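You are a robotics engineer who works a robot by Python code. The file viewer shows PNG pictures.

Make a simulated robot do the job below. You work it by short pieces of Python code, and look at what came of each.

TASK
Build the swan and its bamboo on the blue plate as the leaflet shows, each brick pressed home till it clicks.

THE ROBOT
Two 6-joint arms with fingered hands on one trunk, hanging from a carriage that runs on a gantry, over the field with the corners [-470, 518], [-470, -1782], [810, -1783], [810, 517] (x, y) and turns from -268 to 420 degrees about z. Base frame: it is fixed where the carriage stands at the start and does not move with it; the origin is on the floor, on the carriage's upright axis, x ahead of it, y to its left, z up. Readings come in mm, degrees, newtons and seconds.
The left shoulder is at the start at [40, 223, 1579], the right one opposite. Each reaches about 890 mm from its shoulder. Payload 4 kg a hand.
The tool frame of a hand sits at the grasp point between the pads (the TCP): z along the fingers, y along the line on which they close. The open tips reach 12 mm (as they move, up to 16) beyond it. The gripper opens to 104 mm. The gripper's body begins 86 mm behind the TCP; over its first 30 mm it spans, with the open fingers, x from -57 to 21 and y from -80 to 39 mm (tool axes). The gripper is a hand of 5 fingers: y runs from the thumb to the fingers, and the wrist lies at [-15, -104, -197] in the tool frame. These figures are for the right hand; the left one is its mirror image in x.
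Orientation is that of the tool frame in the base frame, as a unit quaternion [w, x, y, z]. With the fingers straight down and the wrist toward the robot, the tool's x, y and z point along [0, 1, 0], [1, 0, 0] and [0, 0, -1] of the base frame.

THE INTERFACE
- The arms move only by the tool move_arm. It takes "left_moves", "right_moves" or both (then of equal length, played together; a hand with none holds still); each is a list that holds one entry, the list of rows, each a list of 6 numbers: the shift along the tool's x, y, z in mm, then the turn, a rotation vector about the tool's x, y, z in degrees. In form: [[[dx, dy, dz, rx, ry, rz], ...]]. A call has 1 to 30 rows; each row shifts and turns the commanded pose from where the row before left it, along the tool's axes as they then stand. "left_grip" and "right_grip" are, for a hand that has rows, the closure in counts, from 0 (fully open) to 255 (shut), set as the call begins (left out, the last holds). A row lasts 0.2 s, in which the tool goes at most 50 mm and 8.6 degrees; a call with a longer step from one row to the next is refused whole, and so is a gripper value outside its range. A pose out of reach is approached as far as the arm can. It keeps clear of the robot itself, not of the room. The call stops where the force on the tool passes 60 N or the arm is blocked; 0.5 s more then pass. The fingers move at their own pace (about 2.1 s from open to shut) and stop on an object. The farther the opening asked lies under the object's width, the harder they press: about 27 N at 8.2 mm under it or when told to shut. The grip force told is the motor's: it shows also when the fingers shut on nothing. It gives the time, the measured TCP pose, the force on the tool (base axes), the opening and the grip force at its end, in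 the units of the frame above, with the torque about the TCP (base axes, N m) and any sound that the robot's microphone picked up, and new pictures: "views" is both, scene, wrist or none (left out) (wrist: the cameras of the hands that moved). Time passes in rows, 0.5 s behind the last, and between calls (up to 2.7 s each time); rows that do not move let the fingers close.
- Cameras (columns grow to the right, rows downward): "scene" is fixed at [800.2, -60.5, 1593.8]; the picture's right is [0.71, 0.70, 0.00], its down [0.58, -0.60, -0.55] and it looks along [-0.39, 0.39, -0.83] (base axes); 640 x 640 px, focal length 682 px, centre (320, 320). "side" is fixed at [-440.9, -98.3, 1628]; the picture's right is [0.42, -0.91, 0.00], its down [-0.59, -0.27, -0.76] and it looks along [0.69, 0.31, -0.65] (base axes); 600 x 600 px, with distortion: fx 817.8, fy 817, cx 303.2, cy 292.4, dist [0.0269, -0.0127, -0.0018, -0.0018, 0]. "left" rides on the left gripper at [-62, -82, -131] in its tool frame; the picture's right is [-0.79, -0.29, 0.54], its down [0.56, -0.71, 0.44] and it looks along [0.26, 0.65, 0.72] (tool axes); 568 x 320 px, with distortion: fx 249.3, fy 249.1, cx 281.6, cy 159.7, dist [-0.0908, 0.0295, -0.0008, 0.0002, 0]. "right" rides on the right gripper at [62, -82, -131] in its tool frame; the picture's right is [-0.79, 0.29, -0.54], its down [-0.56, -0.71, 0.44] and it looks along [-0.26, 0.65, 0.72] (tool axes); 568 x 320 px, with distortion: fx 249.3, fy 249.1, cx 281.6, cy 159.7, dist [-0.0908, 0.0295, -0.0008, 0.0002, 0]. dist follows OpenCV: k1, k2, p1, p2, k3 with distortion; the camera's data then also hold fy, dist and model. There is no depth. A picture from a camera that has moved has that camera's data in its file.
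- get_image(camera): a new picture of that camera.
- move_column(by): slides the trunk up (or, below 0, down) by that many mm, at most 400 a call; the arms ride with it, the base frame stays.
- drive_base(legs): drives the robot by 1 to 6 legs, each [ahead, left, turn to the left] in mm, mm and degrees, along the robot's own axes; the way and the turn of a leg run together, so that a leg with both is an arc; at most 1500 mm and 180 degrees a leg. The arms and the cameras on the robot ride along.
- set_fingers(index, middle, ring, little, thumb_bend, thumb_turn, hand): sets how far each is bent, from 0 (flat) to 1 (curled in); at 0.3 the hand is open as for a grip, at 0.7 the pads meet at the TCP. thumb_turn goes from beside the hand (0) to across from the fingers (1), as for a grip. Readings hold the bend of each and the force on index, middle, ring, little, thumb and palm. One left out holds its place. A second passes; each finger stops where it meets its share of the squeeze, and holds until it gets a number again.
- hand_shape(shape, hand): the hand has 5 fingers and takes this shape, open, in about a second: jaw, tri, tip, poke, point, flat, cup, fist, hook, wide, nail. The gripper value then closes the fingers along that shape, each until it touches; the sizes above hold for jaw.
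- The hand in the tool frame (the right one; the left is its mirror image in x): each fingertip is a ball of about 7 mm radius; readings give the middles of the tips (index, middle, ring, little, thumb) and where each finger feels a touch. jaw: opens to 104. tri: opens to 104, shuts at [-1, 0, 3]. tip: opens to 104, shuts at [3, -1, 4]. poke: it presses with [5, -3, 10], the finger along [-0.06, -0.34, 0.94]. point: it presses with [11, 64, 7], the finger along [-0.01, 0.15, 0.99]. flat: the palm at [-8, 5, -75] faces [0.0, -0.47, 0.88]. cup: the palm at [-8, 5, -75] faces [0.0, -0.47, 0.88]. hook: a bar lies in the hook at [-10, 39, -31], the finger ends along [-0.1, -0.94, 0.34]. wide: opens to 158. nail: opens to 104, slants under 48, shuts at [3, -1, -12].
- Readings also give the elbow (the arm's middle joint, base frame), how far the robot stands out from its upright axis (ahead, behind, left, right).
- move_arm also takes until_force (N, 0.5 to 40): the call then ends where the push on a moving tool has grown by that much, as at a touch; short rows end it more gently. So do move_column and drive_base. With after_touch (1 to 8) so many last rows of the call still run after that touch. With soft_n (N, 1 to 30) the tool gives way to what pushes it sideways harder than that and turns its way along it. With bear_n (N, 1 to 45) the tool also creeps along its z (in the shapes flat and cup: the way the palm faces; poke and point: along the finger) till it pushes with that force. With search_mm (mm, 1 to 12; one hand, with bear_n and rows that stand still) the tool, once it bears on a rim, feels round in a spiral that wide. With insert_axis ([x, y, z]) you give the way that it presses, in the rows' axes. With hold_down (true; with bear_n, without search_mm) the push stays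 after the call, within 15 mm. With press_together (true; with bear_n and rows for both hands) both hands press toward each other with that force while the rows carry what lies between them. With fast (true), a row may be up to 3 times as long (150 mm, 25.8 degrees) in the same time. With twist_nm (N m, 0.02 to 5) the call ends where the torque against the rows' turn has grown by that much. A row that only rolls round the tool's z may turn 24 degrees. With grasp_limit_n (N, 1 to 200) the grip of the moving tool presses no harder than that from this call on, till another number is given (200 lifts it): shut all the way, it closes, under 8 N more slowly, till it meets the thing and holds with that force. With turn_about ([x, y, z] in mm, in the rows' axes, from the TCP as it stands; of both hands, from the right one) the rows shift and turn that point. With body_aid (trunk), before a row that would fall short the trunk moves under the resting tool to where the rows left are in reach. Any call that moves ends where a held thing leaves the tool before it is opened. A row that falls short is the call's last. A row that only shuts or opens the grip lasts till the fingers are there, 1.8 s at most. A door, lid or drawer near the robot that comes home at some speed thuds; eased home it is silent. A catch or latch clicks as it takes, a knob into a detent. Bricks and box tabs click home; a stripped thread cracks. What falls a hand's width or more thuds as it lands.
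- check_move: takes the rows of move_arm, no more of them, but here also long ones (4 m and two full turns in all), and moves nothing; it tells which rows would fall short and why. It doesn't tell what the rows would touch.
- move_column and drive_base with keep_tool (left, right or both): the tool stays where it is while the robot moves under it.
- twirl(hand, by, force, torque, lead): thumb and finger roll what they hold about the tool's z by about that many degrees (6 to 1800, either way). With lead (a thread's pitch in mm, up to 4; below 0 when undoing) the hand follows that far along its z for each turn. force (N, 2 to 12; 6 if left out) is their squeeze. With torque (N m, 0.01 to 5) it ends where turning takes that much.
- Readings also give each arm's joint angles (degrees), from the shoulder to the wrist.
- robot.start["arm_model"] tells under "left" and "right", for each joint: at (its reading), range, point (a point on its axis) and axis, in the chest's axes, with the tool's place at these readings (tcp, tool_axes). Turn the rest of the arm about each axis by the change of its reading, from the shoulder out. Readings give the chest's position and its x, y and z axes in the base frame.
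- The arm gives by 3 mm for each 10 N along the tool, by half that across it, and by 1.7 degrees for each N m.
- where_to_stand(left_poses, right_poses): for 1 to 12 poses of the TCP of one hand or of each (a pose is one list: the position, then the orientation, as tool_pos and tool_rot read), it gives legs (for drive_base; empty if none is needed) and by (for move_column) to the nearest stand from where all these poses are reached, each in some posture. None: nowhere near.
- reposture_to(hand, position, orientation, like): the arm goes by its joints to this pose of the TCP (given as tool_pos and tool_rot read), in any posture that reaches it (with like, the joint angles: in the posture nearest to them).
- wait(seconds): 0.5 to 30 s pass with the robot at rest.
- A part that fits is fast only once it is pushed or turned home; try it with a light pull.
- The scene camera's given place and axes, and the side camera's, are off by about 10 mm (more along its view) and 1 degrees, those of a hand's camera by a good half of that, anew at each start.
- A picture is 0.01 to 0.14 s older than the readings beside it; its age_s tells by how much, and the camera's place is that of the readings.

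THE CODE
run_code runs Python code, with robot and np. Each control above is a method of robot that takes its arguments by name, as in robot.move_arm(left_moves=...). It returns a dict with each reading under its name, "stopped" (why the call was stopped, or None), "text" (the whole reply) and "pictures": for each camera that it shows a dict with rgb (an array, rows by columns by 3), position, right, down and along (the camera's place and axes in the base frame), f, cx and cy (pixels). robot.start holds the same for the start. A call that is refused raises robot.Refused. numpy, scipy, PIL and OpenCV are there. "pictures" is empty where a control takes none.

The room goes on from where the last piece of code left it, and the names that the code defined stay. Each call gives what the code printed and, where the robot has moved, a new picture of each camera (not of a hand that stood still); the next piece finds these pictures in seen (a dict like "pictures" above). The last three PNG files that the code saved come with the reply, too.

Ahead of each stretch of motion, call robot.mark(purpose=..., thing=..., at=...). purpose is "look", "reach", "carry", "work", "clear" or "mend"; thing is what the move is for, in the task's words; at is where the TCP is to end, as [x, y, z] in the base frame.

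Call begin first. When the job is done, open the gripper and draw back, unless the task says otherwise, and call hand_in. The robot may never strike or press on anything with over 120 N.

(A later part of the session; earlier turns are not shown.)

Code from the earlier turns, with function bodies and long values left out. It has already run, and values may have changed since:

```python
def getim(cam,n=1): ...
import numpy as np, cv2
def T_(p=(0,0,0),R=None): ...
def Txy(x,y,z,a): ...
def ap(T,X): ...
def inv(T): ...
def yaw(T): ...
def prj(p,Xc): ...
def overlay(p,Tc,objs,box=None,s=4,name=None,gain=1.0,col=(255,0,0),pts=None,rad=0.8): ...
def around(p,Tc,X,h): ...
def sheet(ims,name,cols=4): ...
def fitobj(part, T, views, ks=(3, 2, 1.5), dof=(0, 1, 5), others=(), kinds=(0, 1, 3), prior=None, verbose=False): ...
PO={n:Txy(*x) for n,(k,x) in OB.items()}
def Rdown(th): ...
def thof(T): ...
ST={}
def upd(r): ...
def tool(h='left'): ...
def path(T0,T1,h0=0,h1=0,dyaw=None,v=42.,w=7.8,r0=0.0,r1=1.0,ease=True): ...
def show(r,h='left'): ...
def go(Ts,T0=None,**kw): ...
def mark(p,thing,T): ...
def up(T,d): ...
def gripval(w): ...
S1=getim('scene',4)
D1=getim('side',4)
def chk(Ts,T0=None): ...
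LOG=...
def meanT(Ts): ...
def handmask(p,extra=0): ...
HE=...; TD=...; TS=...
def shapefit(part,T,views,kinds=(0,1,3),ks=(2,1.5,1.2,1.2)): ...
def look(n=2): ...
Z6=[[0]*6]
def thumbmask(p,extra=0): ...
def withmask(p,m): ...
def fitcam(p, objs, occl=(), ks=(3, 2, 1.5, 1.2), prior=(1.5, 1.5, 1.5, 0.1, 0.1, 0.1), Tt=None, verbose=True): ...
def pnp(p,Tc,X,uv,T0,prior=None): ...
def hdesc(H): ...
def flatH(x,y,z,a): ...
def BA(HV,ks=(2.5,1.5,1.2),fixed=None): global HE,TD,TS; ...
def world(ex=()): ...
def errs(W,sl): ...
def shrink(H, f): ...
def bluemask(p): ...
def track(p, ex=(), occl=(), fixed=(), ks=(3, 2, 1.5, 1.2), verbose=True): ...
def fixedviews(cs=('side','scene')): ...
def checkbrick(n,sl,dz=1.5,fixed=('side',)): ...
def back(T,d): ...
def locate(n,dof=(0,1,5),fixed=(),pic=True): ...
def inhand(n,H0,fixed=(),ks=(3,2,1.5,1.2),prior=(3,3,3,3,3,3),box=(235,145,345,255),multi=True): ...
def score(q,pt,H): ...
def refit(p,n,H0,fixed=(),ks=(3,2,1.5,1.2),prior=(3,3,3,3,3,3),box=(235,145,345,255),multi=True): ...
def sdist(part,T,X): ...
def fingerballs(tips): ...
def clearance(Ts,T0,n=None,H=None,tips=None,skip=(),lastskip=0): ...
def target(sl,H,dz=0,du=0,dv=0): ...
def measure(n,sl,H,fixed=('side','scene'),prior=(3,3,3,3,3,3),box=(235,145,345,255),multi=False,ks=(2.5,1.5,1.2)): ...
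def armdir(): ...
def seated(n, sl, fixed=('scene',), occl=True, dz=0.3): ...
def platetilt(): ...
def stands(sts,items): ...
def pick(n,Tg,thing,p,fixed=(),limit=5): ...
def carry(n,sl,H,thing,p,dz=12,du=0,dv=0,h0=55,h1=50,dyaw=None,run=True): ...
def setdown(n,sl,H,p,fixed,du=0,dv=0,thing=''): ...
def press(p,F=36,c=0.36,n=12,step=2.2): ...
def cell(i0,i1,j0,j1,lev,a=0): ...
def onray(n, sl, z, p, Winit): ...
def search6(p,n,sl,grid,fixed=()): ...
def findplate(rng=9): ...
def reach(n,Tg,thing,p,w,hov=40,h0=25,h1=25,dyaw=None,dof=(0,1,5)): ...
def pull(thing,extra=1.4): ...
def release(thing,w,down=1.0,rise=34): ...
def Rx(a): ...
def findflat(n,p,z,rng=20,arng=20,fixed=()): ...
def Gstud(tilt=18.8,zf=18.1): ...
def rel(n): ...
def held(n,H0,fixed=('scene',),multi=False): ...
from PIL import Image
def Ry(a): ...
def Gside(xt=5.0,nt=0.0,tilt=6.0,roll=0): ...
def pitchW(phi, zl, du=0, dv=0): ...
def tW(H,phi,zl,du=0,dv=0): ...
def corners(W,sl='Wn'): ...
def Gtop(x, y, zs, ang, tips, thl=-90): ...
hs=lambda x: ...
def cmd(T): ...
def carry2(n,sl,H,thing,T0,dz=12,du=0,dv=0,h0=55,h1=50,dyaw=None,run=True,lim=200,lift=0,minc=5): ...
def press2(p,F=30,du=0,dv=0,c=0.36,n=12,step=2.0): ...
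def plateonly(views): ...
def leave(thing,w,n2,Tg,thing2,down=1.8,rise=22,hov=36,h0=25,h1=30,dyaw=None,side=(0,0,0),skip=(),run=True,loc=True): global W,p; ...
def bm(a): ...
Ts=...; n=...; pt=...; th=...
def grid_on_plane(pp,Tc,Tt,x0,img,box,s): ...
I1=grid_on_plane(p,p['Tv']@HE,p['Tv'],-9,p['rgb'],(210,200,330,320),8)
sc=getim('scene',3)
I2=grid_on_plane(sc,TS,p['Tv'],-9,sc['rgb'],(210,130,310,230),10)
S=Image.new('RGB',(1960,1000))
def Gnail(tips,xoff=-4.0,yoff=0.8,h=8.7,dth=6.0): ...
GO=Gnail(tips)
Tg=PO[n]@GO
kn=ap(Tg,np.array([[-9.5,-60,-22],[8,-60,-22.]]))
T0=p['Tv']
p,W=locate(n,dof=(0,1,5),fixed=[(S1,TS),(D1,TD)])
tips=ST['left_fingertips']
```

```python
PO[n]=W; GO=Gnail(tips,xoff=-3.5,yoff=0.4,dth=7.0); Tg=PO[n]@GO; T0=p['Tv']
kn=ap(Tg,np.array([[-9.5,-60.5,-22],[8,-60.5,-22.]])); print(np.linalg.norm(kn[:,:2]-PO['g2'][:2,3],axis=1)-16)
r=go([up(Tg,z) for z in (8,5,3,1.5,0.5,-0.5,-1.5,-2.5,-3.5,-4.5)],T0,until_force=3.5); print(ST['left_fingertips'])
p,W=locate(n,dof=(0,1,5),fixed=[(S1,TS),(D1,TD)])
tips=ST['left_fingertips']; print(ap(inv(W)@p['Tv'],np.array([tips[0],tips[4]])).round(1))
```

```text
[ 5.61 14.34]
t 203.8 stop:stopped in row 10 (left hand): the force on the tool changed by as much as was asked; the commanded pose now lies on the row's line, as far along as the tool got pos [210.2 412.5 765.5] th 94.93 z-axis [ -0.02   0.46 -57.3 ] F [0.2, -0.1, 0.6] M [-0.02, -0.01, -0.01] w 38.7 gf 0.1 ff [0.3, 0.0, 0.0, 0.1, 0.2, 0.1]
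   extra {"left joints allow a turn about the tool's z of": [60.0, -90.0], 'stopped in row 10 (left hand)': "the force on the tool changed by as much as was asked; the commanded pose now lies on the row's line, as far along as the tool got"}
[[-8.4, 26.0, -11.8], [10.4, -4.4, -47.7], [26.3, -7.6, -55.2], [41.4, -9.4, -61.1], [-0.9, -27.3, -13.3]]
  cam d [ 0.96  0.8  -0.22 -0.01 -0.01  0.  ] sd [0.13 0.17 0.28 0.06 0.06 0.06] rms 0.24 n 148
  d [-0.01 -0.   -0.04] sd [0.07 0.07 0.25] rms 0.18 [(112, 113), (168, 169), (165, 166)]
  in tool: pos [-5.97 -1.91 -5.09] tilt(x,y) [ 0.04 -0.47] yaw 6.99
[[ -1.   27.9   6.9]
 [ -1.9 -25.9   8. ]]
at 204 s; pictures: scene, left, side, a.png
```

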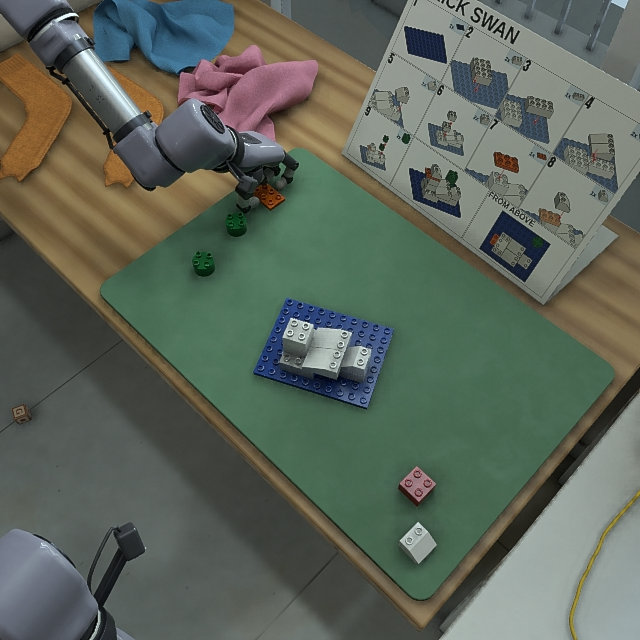

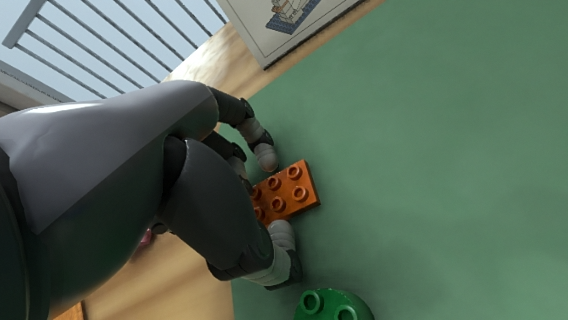

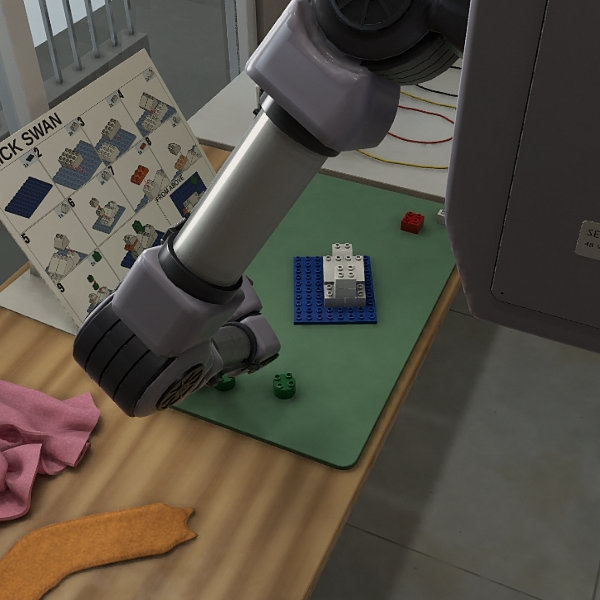

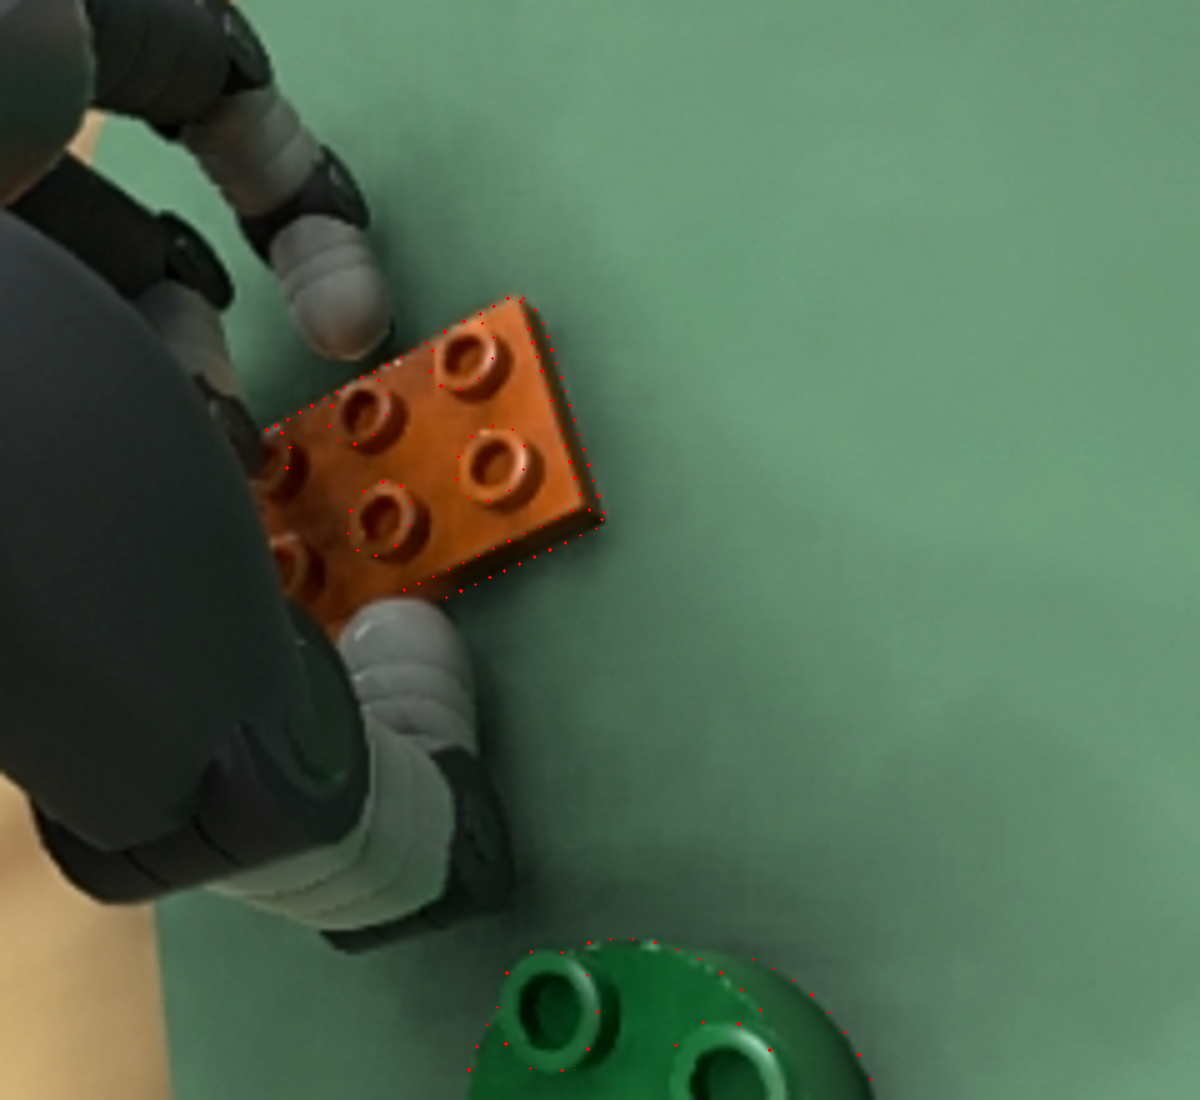

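```python
r=upd(robot.move_arm(left_moves=[Z6*6 if isinstance(Z6[0],list) else [Z6]*6],left_grip=255,grasp_limit_n=5,bear_n=3)); show(r); print(ST['left_fingertips'])
p=look(); p['Tv']=fitcam(p,world((n,)),occl=[(pt,PO[n])],prior=(.7,.7,.7,.1,.1,.1))
p['mask']=handmask(p)
W=fitobj(pt,PO[n],[(p,p['Tv']@HE),fixedviews(('scene',))[0]],ks=(3,2,1.5,1.2),dof=range(6),prior=(3,3,3,4,4,4),verbose=True); H=inv(p['Tv'])@W; print(hdesc(H),W[:3,3],W[:3,2],yaw(W))
tips=ST['left_fingertips']; print(ap(inv(H),np.array([tips[0],tips[4]])).round(1),[None if t is None else ap(inv(H),np.array(t)).round(1) for t in r.get('left_touch',[])])
overlay(p,p['Tv']@HE,[(pt,W)],around(p,p['Tv']@HE,W[:3,3],60),9,name='a.png',gain=1.4)
```

```text
t 205.8 stop:None pos [210.4 412.2 765. ] th 94.82 z-axis [  0.1    0.46 -57.3 ] F [0.5, -0.2, 3.0] M [-0.01, 0.0, 0.0] w 27.6 gf 5.0 ff [4.3, 0.0, 0.1, 0.0, 6.5, 0.1]
   extra {'left_mean force': [0.42, -0.12, 3.35], 'left_touch': [[-7.5, 13.3, -10.6], None, None, None, [-2.8, -17.0, -10.2]], 'right_mean force': [-0.07, 0.08, -0.03], "left joints allow a turn about the tool's z of": [60.0, -90.0]}
[[-8.1, 18.6, -12.6], [10.2, -2.7, -55.9], [26.9, -5.6, -63.8], [42.1, -7.8, -69.1], [-0.1, -22.0, -14.4]]
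  cam d [ 0.97  0.97  0.03 -0.   -0.    0.01] sd [0.24 0.18 0.41 0.06 0.06 0.06] rms 0.42 n 39
  d [-0.34  0.79 -0.65  0.58  0.54 -0.53] sd [0.25 0.4  0.53 0.61 0.62 0.39] rms 0.29 [(101, 101), (158, 169)]
pos [-5.58 -0.97 -4.68] tilt(x,y) [0.57 0.16] yaw 7.49 [216.93 413.07 769.81] [ 0.01 -0.01  1.  ] -2.6680262363262917
[[ -0.1  19.7   7.9]
 [ -2.8 -21.5   9.7]] [array([-0. , 14.4,  5.9]), None, None, None, array([ -0.7, -16.2,   5.5])]
at 206 s; pictures: scene, left, side, a.png
```

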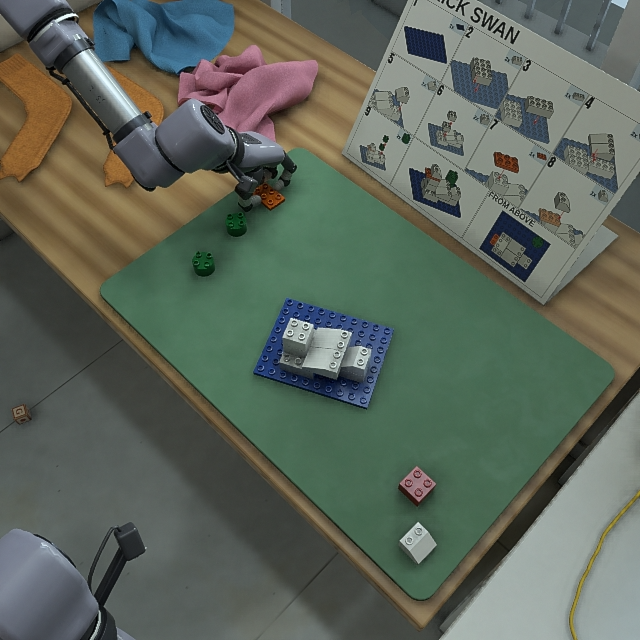

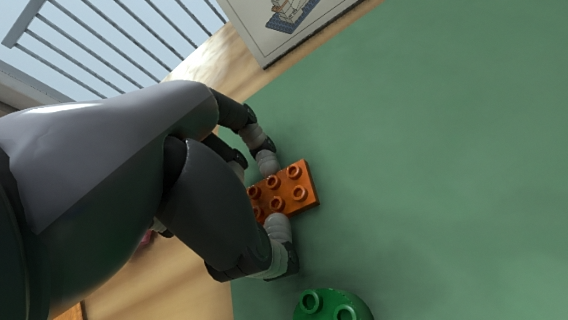

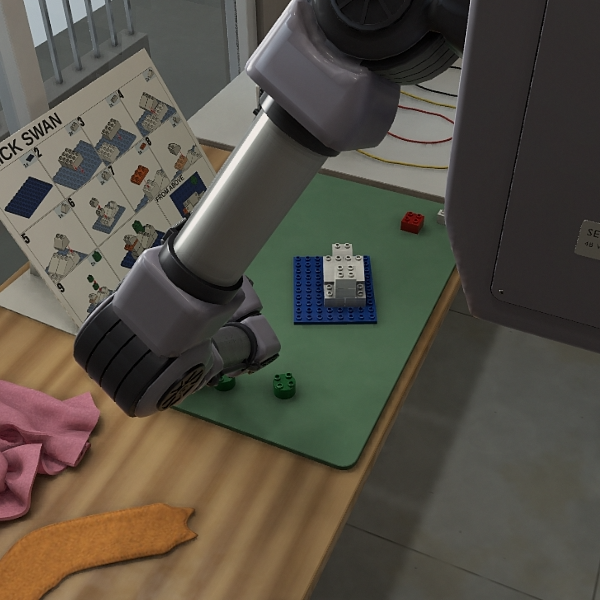

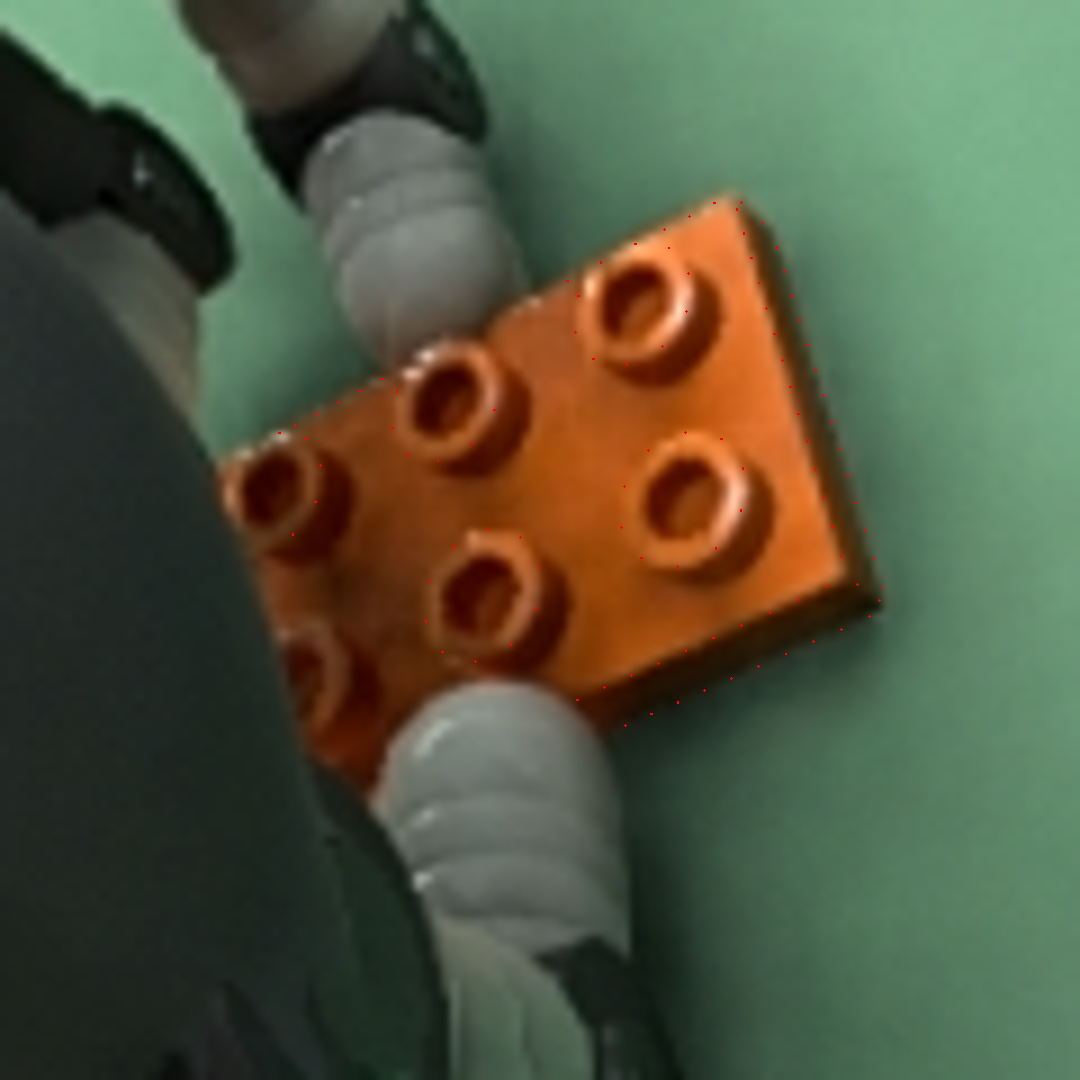

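```python
H=meanT([H,inv(p['Tv'])@Txy(W[0,3],W[1,3],770.45,yaw(W))])
mark('carry',th,target('O',H)); T0=tool()
r=go([up(T0,z) for z in (4,11,19)],T0); print(ST['left_fingertips'])
def heldO(H,fixed=('scene',)):
    p=look(); p['Tv']=fitcam(p,world((n,)),occl=[(pt,p['Tt']@H)],prior=(1,1,1,.1,.1,.1))
    W=fitobj(pt,p['Tv']@H,[(p,p['Tv']@HE)]+fixedviews(fixed),ks=(3,2,1.5,1.2),dof=range(6),prior=(3,3,3,6,6,6),verbose=True); Hn=inv(p['Tv'])@W; print(hdesc(Hn),W[:3,3],W[:3,2],yaw(W))
    overlay(p,p['Tv']@HE,[(pt,W)],around(p,p['Tv']@HE,W[:3,3],60),9,name='a.png',gain=1.4,rad=1.5); return p,Hn
p,Hn=heldO(H)
tips=ST['left_fingertips']; print(ap(inv(Hn),np.array([tips[0],tips[4]])).round(1))
```

```text
t 206.9 stop:None pos [211.4 411.8 782.9] th 94.81 z-axis [ -0.02   0.46 -57.3 ] F [-0.4, 0.2, 0.5] M [0.02, 0.02, 0.0] w 25.6 gf 5.1 ff [3.6, 0.0, 0.1, 0.0, 3.5, 0.0]
   extra {'left_touch': [[-2.7, 13.5, -6.0], None, None, None, [1.6, -17.2, -5.5]], "left joints allow a turn about the tool's z of": [60.0, -80.0]}
[[-8.4, 17.7, -12.4], [10.0, -3.4, -56.1], [27.2, -5.1, -63.7], [42.7, -7.3, -70.4], [0.0, -21.8, -12.9]]
  cam d [-0.02  1.3   0.22 -0.   -0.    0.  ] sd [0.26 0.19 0.63 0.06 0.06 0.06] rms 0.32 n 37
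  d [ -0.31  -1.26  -2.46 -10.03  -0.14  -0.51] sd [0.38 0.56 0.79 0.95 0.8  0.59] rms 0.45 [(72, 104), (137, 159)]
pos [-5.16 -2.22 -2.55] tilt(x,y) [  1.05 -10.09] yaw 7.99 [215.9  411.18 785.54] [0.   0.17 0.99] -3.271436175950715
[[  0.5  18.1  13.3]
 [ -2.3 -21.6   6.6]]
at 207 s; pictures: scene, left, side, a.png
```

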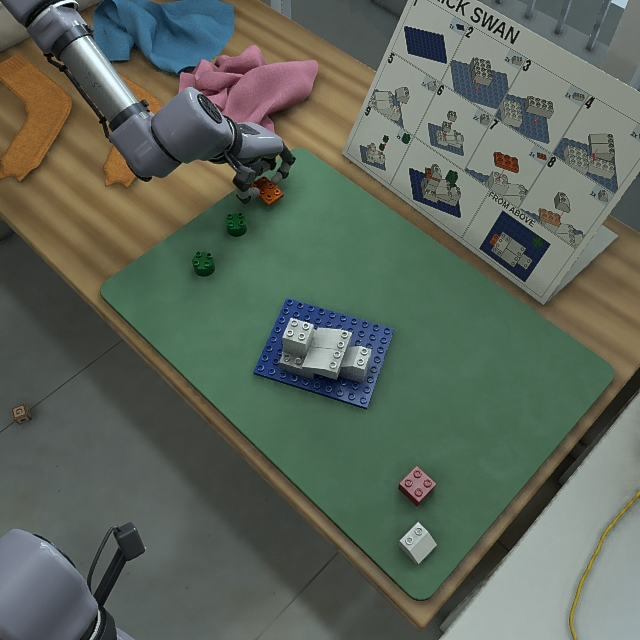

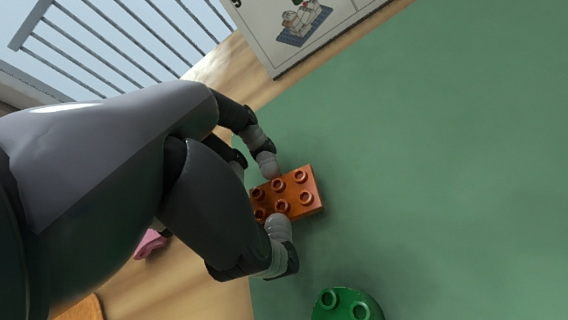

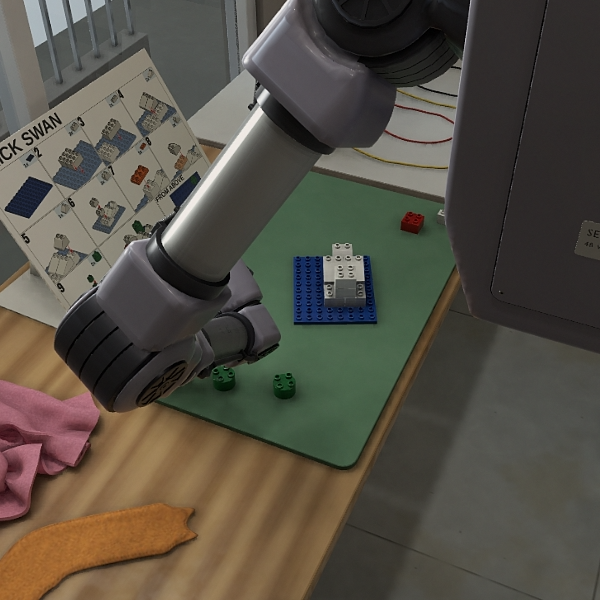

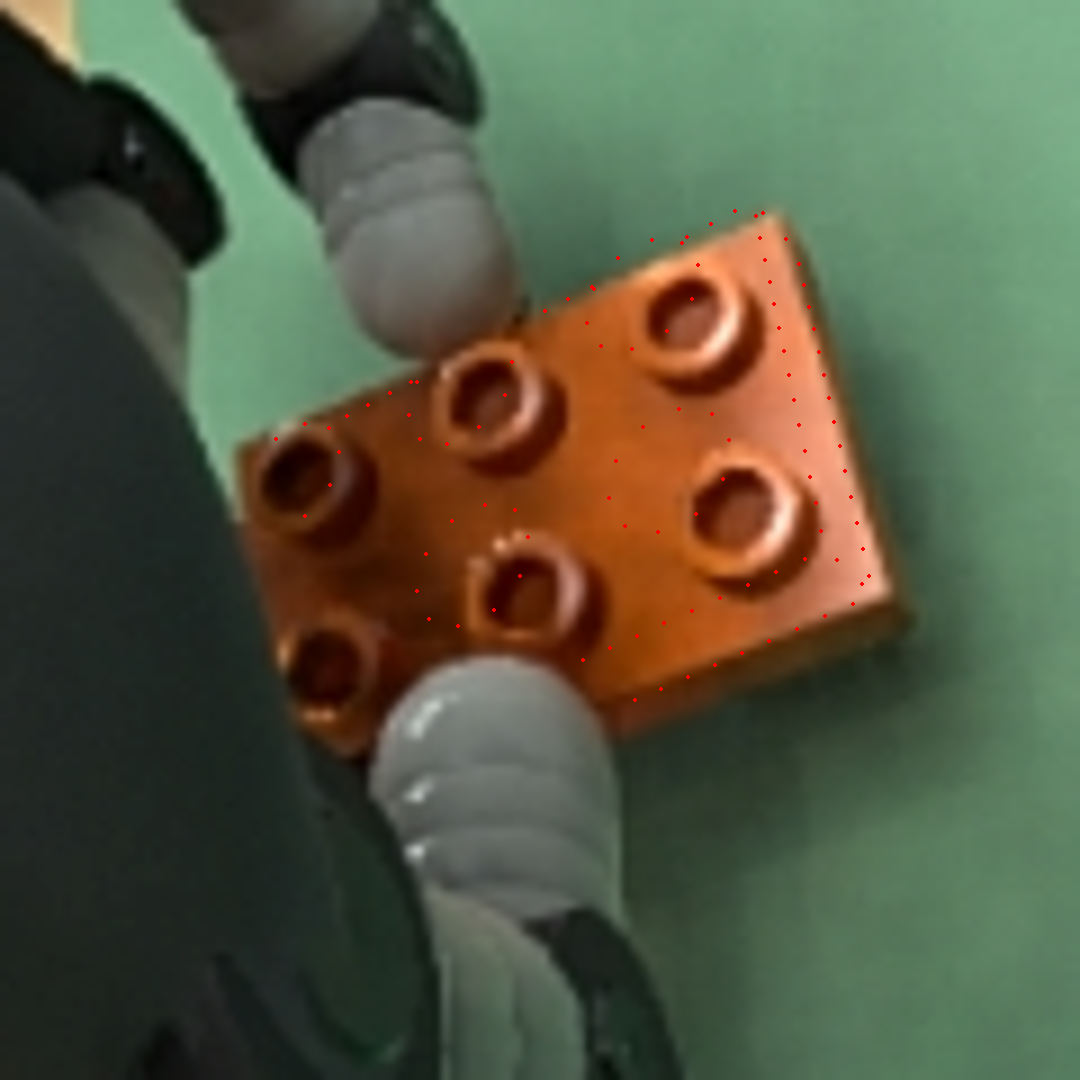

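```python
sc=fixedviews(('scene',))[0]; res=[]
for dz in (3,5,7):
    for tx in (-4,0,4):
        W0=p['Tv']@T_((0,0,dz))@H@T_((0,0,0),Rx(tx))
        W=fitobj(pt,W0,[(p,p['Tv']@HE),sc],ks=(3,2,1.5,1.2),dof=range(6),prior=(3,3,3,6,6,6))
        res.append((score(p,pt,inv(p['Tv'])@W),W))
res.sort(key=lambda t:-t[0])
for s_,W in res[:4]: print(round(s_,2),hdesc(inv(p['Tv'])@W),W[:3,3])
W=res[0][1]; Hn=inv(p['Tv'])@W
print(ap(inv(Hn),np.array([tips[0],tips[4]])).round(1),[None if t is None else ap(inv(Hn),np.array(t)).round(1) for t in r.get('left_touch',[])])
sheet([overlay(p,p['Tv']@HE,[(pt,W)],around(p,p['Tv']@HE,W[:3,3],50),9,gain=1.4,rad=1.5),overlay(sc[0],sc[1],[(pt,W)],around(sc[0],sc[1],W[:3,3],35),13,gain=1.4,rad=1.5)],'a.png')
```

```text
0.53 pos [-5.46 -1.64 -0.2 ] tilt(x,y) [5.97 0.96] yaw 8.35 [216.15 411.81 783.2 ]
0.52 pos [-5.47 -1.67 -0.24] tilt(x,y) [6.   0.87] yaw 8.36 [216.16 411.78 783.24]
0.52 pos [-5.45 -1.6  -0.15] tilt(x,y) [5.93 0.92] yaw 8.40 [216.14 411.85 783.14]
0.52 pos [-5.48 -1.67 -0.26] tilt(x,y) [5.94 0.95] yaw 8.41 [216.17 411.78 783.25]
[[ -1.2  19.6  12.1]
 [ -3.8 -20.7  12.4]] [array([-5.5, 14.6,  5.2]), None, None, None, array([ -5.3, -16.4,   4.8])]
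at 207 s; pictures: a.png
```

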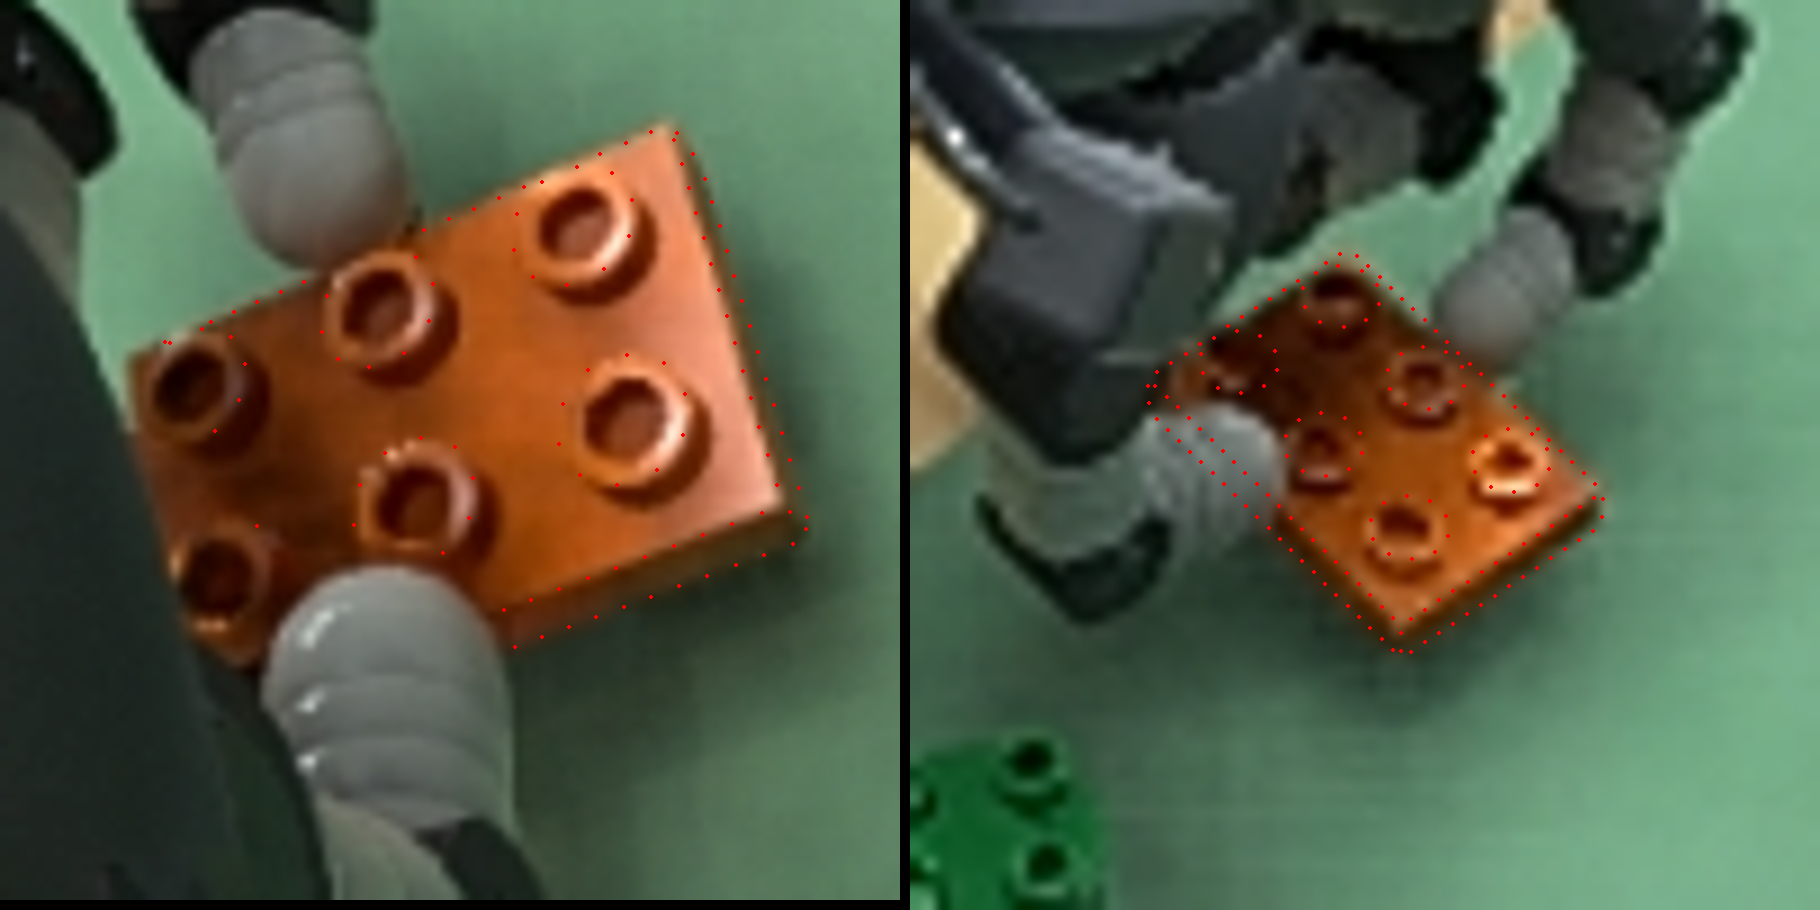

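```python
H=Hn; r=upd(robot.wait(seconds=1.5)); show(r)
p,Hn=heldO(H); print([None if t is None else ap(inv(Hn),np.array(t)).round(1) for t in r.get('left_touch',[])])
```

```text
t 208.4 stop:None pos [211.6 411.8 782.7] th 94.82 z-axis [  0.1    0.46 -57.3 ] F [0.1, 1.0, -0.3] M [-0.02, -0.02, -0.01] w 25.6 gf 4.8 ff [3.6, 0.0, 0.0, 0.0, 3.4, 0.0]
   extra {'left_mean force': [0.08, -0.27, -0.07], 'left_touch': [[-3.2, 14.7, -5.7], None, None, None, [2.2, -16.9, -6.0]], 'right_mean force': [-0.05, -0.08, 0.06]}
  cam d [ 0.09  1.14  0.17 -0.    0.    0.  ] sd [0.25 0.18 0.6  0.06 0.06 0.06] rms 0.32 n 37
  d [ 0.17 -0.35  0.38 -0.2  -0.22  0.14] sd [0.23 0.35 0.47 0.59 0.62 0.38] rms 0.29 [(105, 115), (151, 172)]
pos [-5.6  -1.99 -0.59] tilt(x,y) [5.77 0.73] yaw 8.22 [216.66 411.33 783.35] [ 0.1  -0.01  0.99] -3.439359058380252
[array([-5.3, 16.2,  4.6]), None, None, None, array([ -6.1, -15.9,   4.8])]
at 208 s; pictures: scene, side, a.png
```

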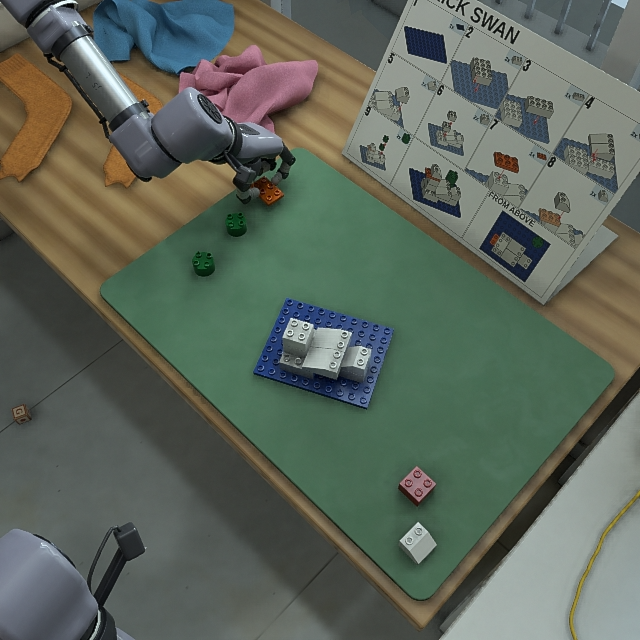

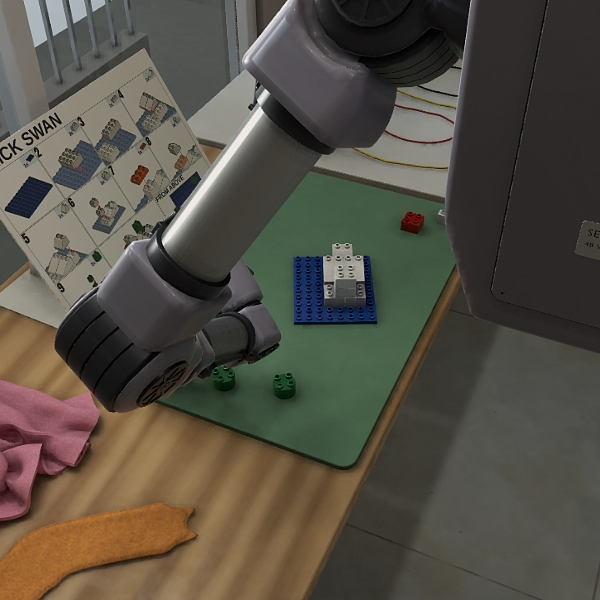

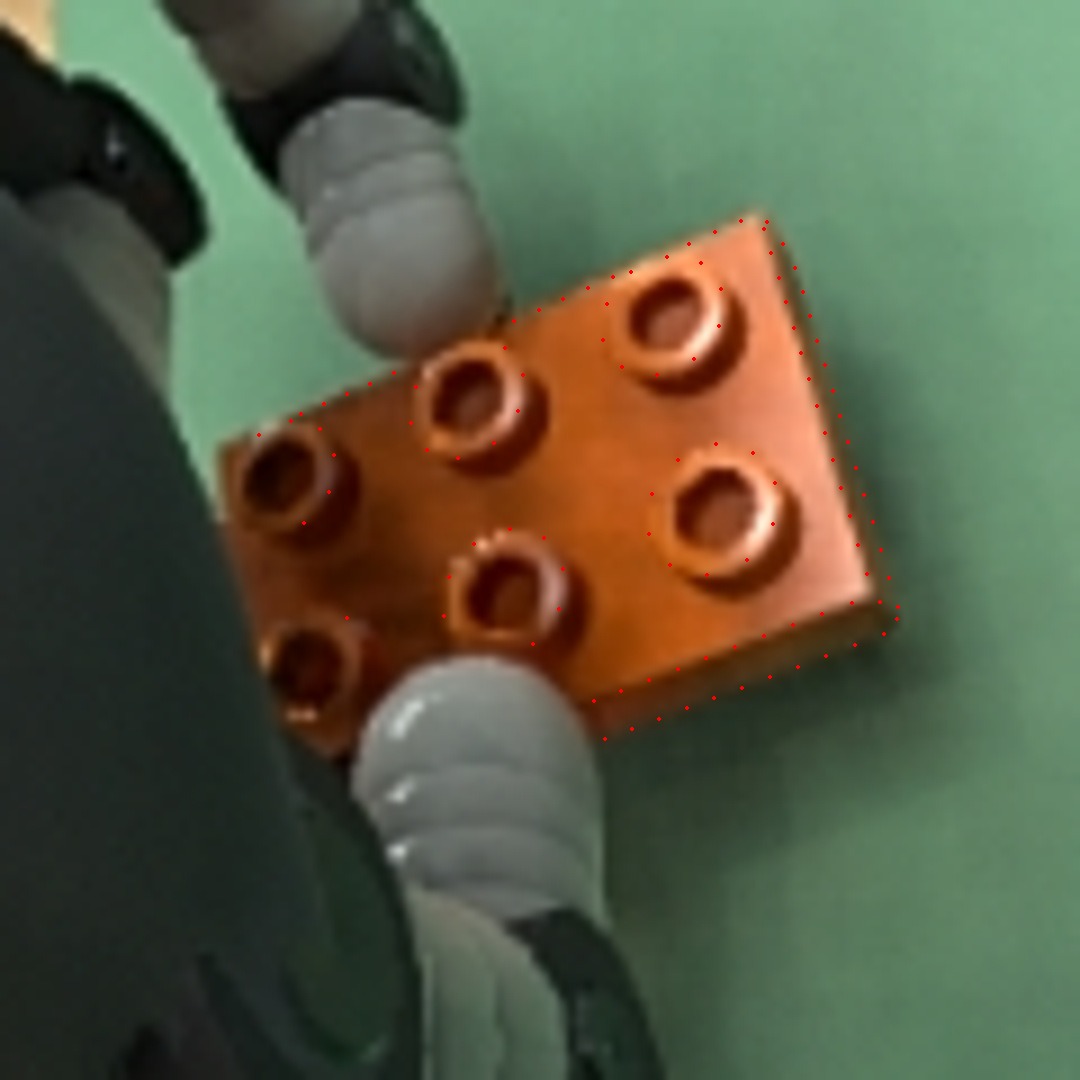

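```python
H=meanT([H,Hn]); T0=p['Tv']
Tt=target('O',H,13); Ts=path(T0,Tt,55,40,v=34,r0=0.1,r1=0.92); clearance(Ts,T0,n,H)
print(np.array([np.r_[T[:3,3],thof(T)] for T in Ts]).round(1)); ok=chk(Ts+[target('O',H,0)],T0)
```

```text
clearance (fingers, load): {'b22a': (14.6, 9.1)}
[[216.  409.1 797.   94.7]
 [236.8 393.6 815.4  96.1]
 [260.4 376.  827.9  98.9]
 [284.8 357.9 837.6 102.2]
 [309.7 339.4 845.4 105.9]
 [334.8 320.7 851.8 109.6]
 [360.1 301.8 856.7 113.4]
 [385.6 282.9 860.1 117.1]
 [411.2 263.8 861.1 120.6]
 [436.5 245.  856.9 123.3]
 [445.1 238.6 846.5 123.5]]
  rows 12 every row is in reach
  ik: end [  8.   1.  73. -32. -97. 126.] err 0.0 step 6 margin 14 q6min 68
at 208 s; pictures: scene, side
```

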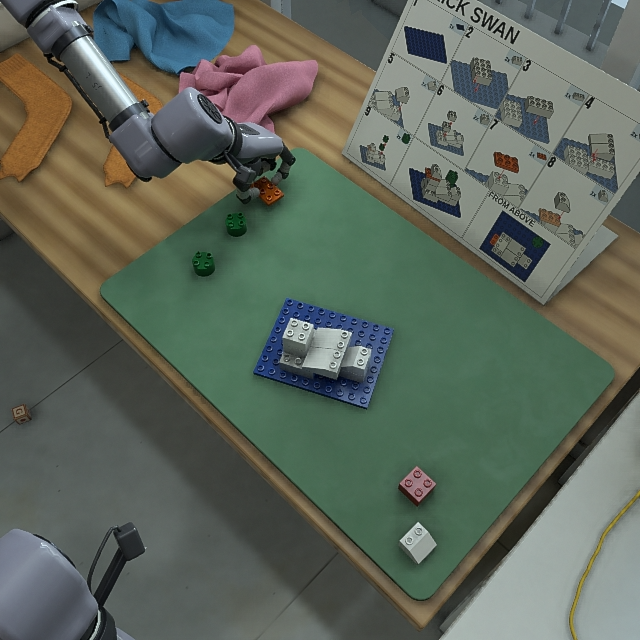

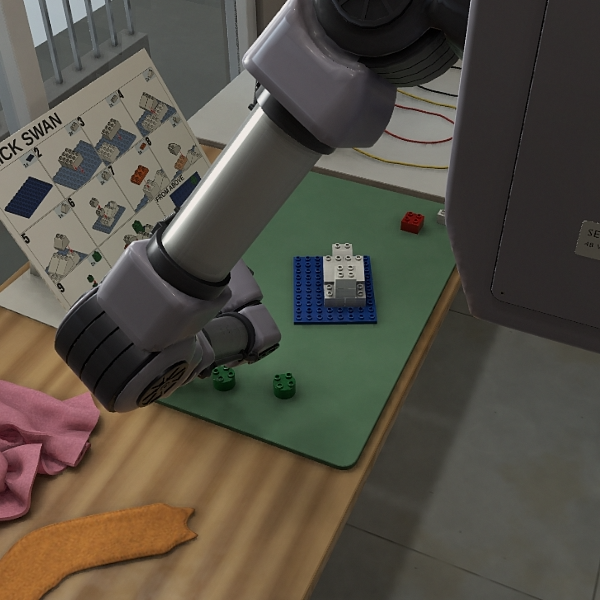

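```python
Ts=path(T0,target('O',H,15),55,40,v=34,r0=0.1,r1=0.92)
mark('carry',th,target('O',H)); r=go(Ts,T0); print(ST['left_fingertips'])
def measureO(H,fixed=('scene',),prior=(2,2,2,4,4,4),sl='O'):
    p=look(); fv=fixedviews(); track(p,ex=(n,),occl=[(pt,H)],fixed=fv); wo=world((n,))
    vs=[(p,p['Tv']@HE)]+[v for v,c in zip(fv,('side','scene')) if c in fixed]
    W=fitobj(pt,p['Tv']@H,vs,ks=(2.5,1.5,1.2),dof=range(6),prior=prior,verbose=True); Hn=inv(p['Tv'])@W; print(' ',errs(W,sl),'|',hdesc(Hn))
    sheet([overlay(p,vs[0][1],[(pt,W)]+wo,around(p,vs[0][1],W[:3,3],55),6,gain=1.3,rad=1.1)]+[overlay(a,b,[(pt,W)]+wo,around(a,b,W[:3,3],33),10,gain=1.4,rad=1.1) for a,b in fv],'a.png')
    return p,Hn,W
if ST['left_width']>20: p,Hn,W=measureO(H,fixed=())
```

```text
t 211.1 stop:None pos [447.4 239.3 850. ] th 123.60 z-axis [  5.25   2.42 -57.01] F [-0.1, 0.3, -0.5] M [-0.02, 0.04, -0.01] w 24.9 gf 4.9 ff [4.0, 0.1, 0.0, 0.0, 4.1, 0.0]
   extra {'left_touch': [[-2.9, 15.5, -4.7], None, None, None, [-1.4, -17.1, -5.7]], "left joints allow a turn about the tool's z of": [260.0, -40.0]}
[[-8.0, 17.8, -11.7], [10.0, -3.4, -56.1], [27.2, -5.1, -63.7], [42.7, -7.3, -70.4], [0.0, -21.8, -12.9]]
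  track tool [ 0.18  0.22 -0.36 -0.01 -0.07  0.02] plate [-0.03  0.02 -0.03] rms 0.27 n 1804 [479.97 271.6 ] 25.20
  d [-0.35  0.07  0.   -3.6   2.13 -0.51] sd [0.43 0.4  0.78 0.97 0.99 0.61] rms 0.43 [(104, 108)]
  u 0.97 v 0.06 z 16.35 yaw -0.51 tilt(u,v) 3.53 2.51 | pos [-5.27 -1.56 -0.43] tilt(x,y) [ 9.61 -0.97] yaw 8.87
at 211 s; pictures: scene, left, side, a.png
```

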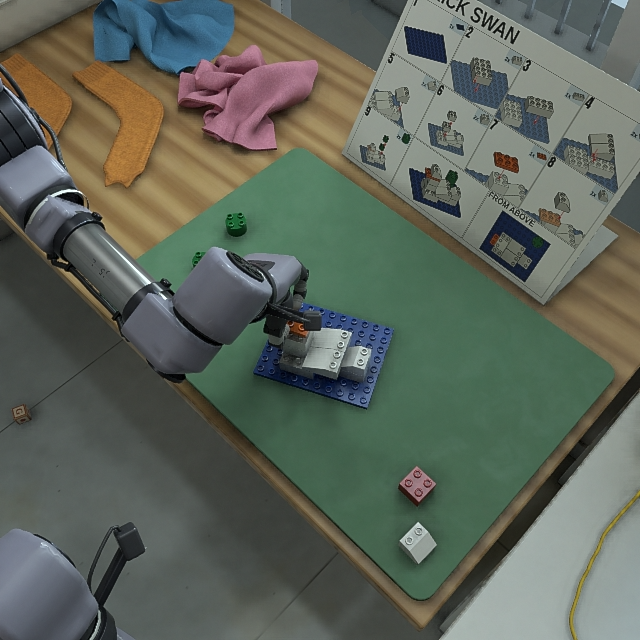

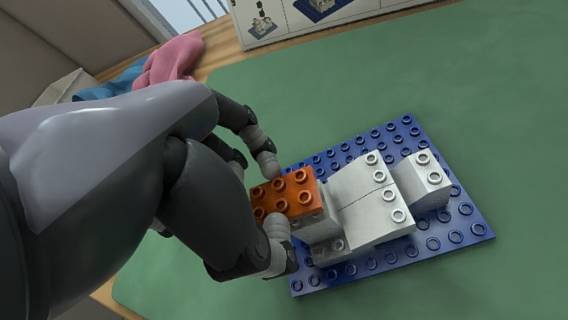

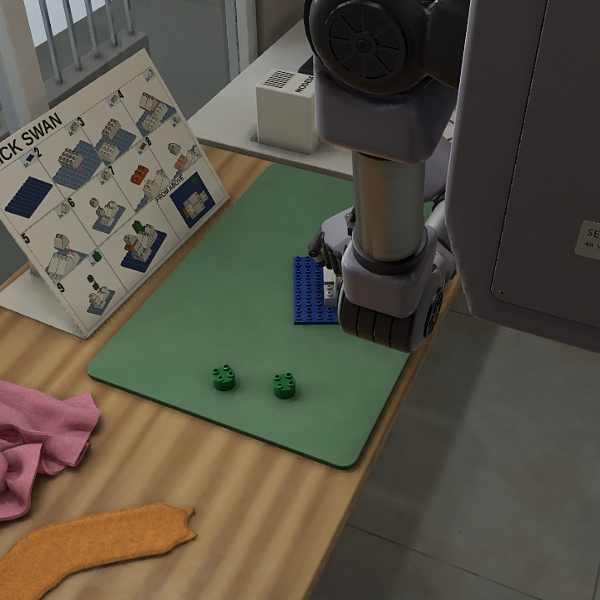

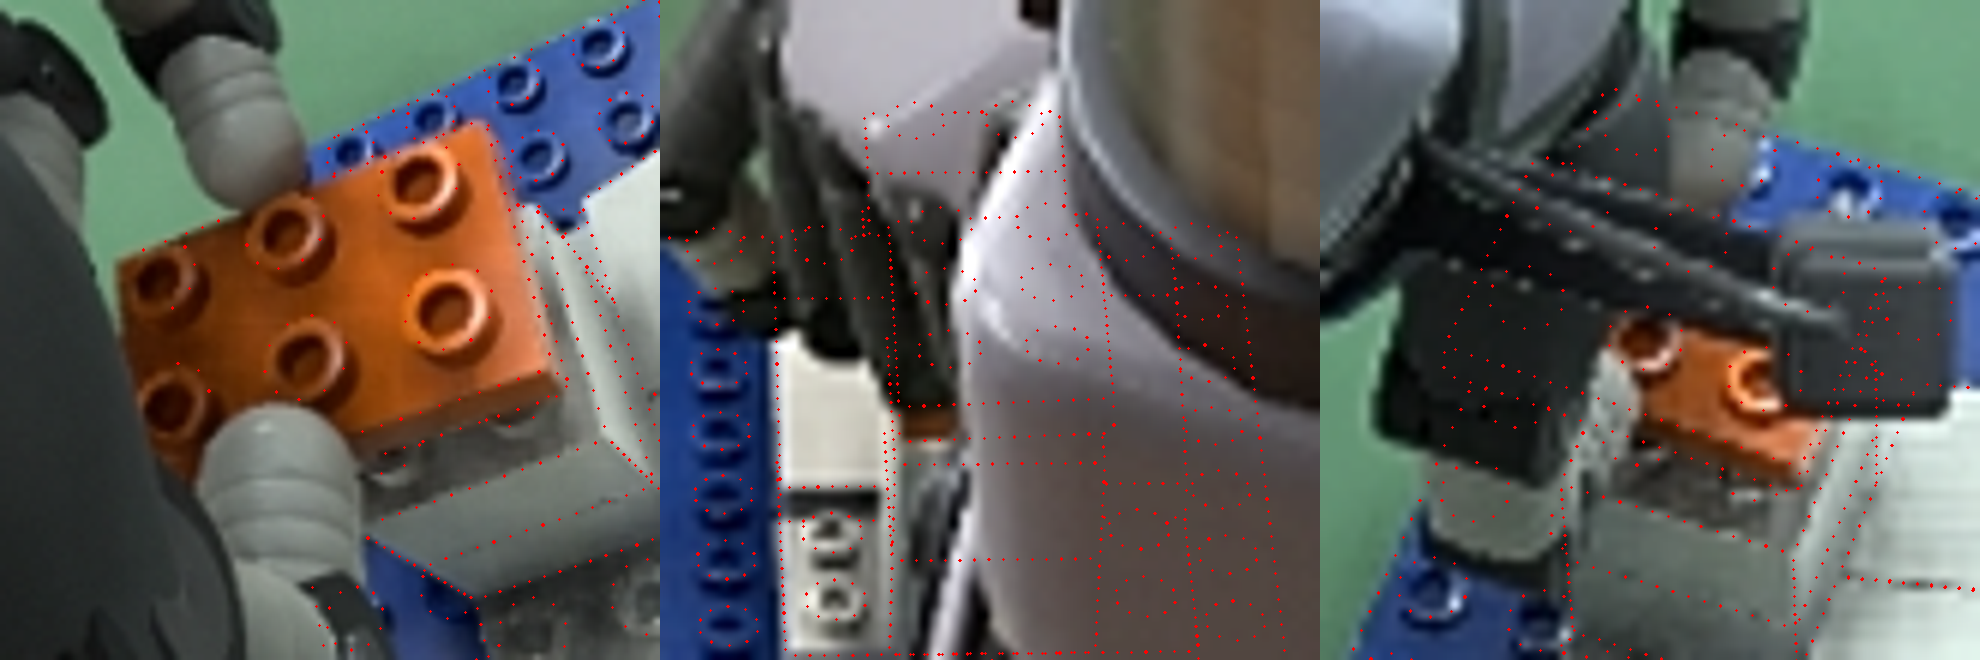

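```python
def om(im):
    im=im.astype(float); return np.clip(((im[...,0]-im[...,2])/(im.sum(2)+30)-0.08)/0.2,0,1)
pa=LOG[-2]; pb=p; box=(240,150,340,240)
A=om(pa['rgb']); B=om(pb['rgb']); C=np.dstack([A,B,B])*255
I1=Image.fromarray(C.astype(np.uint8)).crop(box).resize((1000,900),Image.BICUBIC)
I2=overlay(p,p['Tv']@HE,[(pt,p['Tv']@H)],box,10,gain=1.3,rad=1.6)
sheet([I1,I2],'a.png'); print(errs(p['Tv']@H,'O'))
```

```text
u 1.26 v -0.16 z 16.35 yaw 0.08 tilt(u,v) 0.05 0.17
at 211 s; pictures: a.png
```

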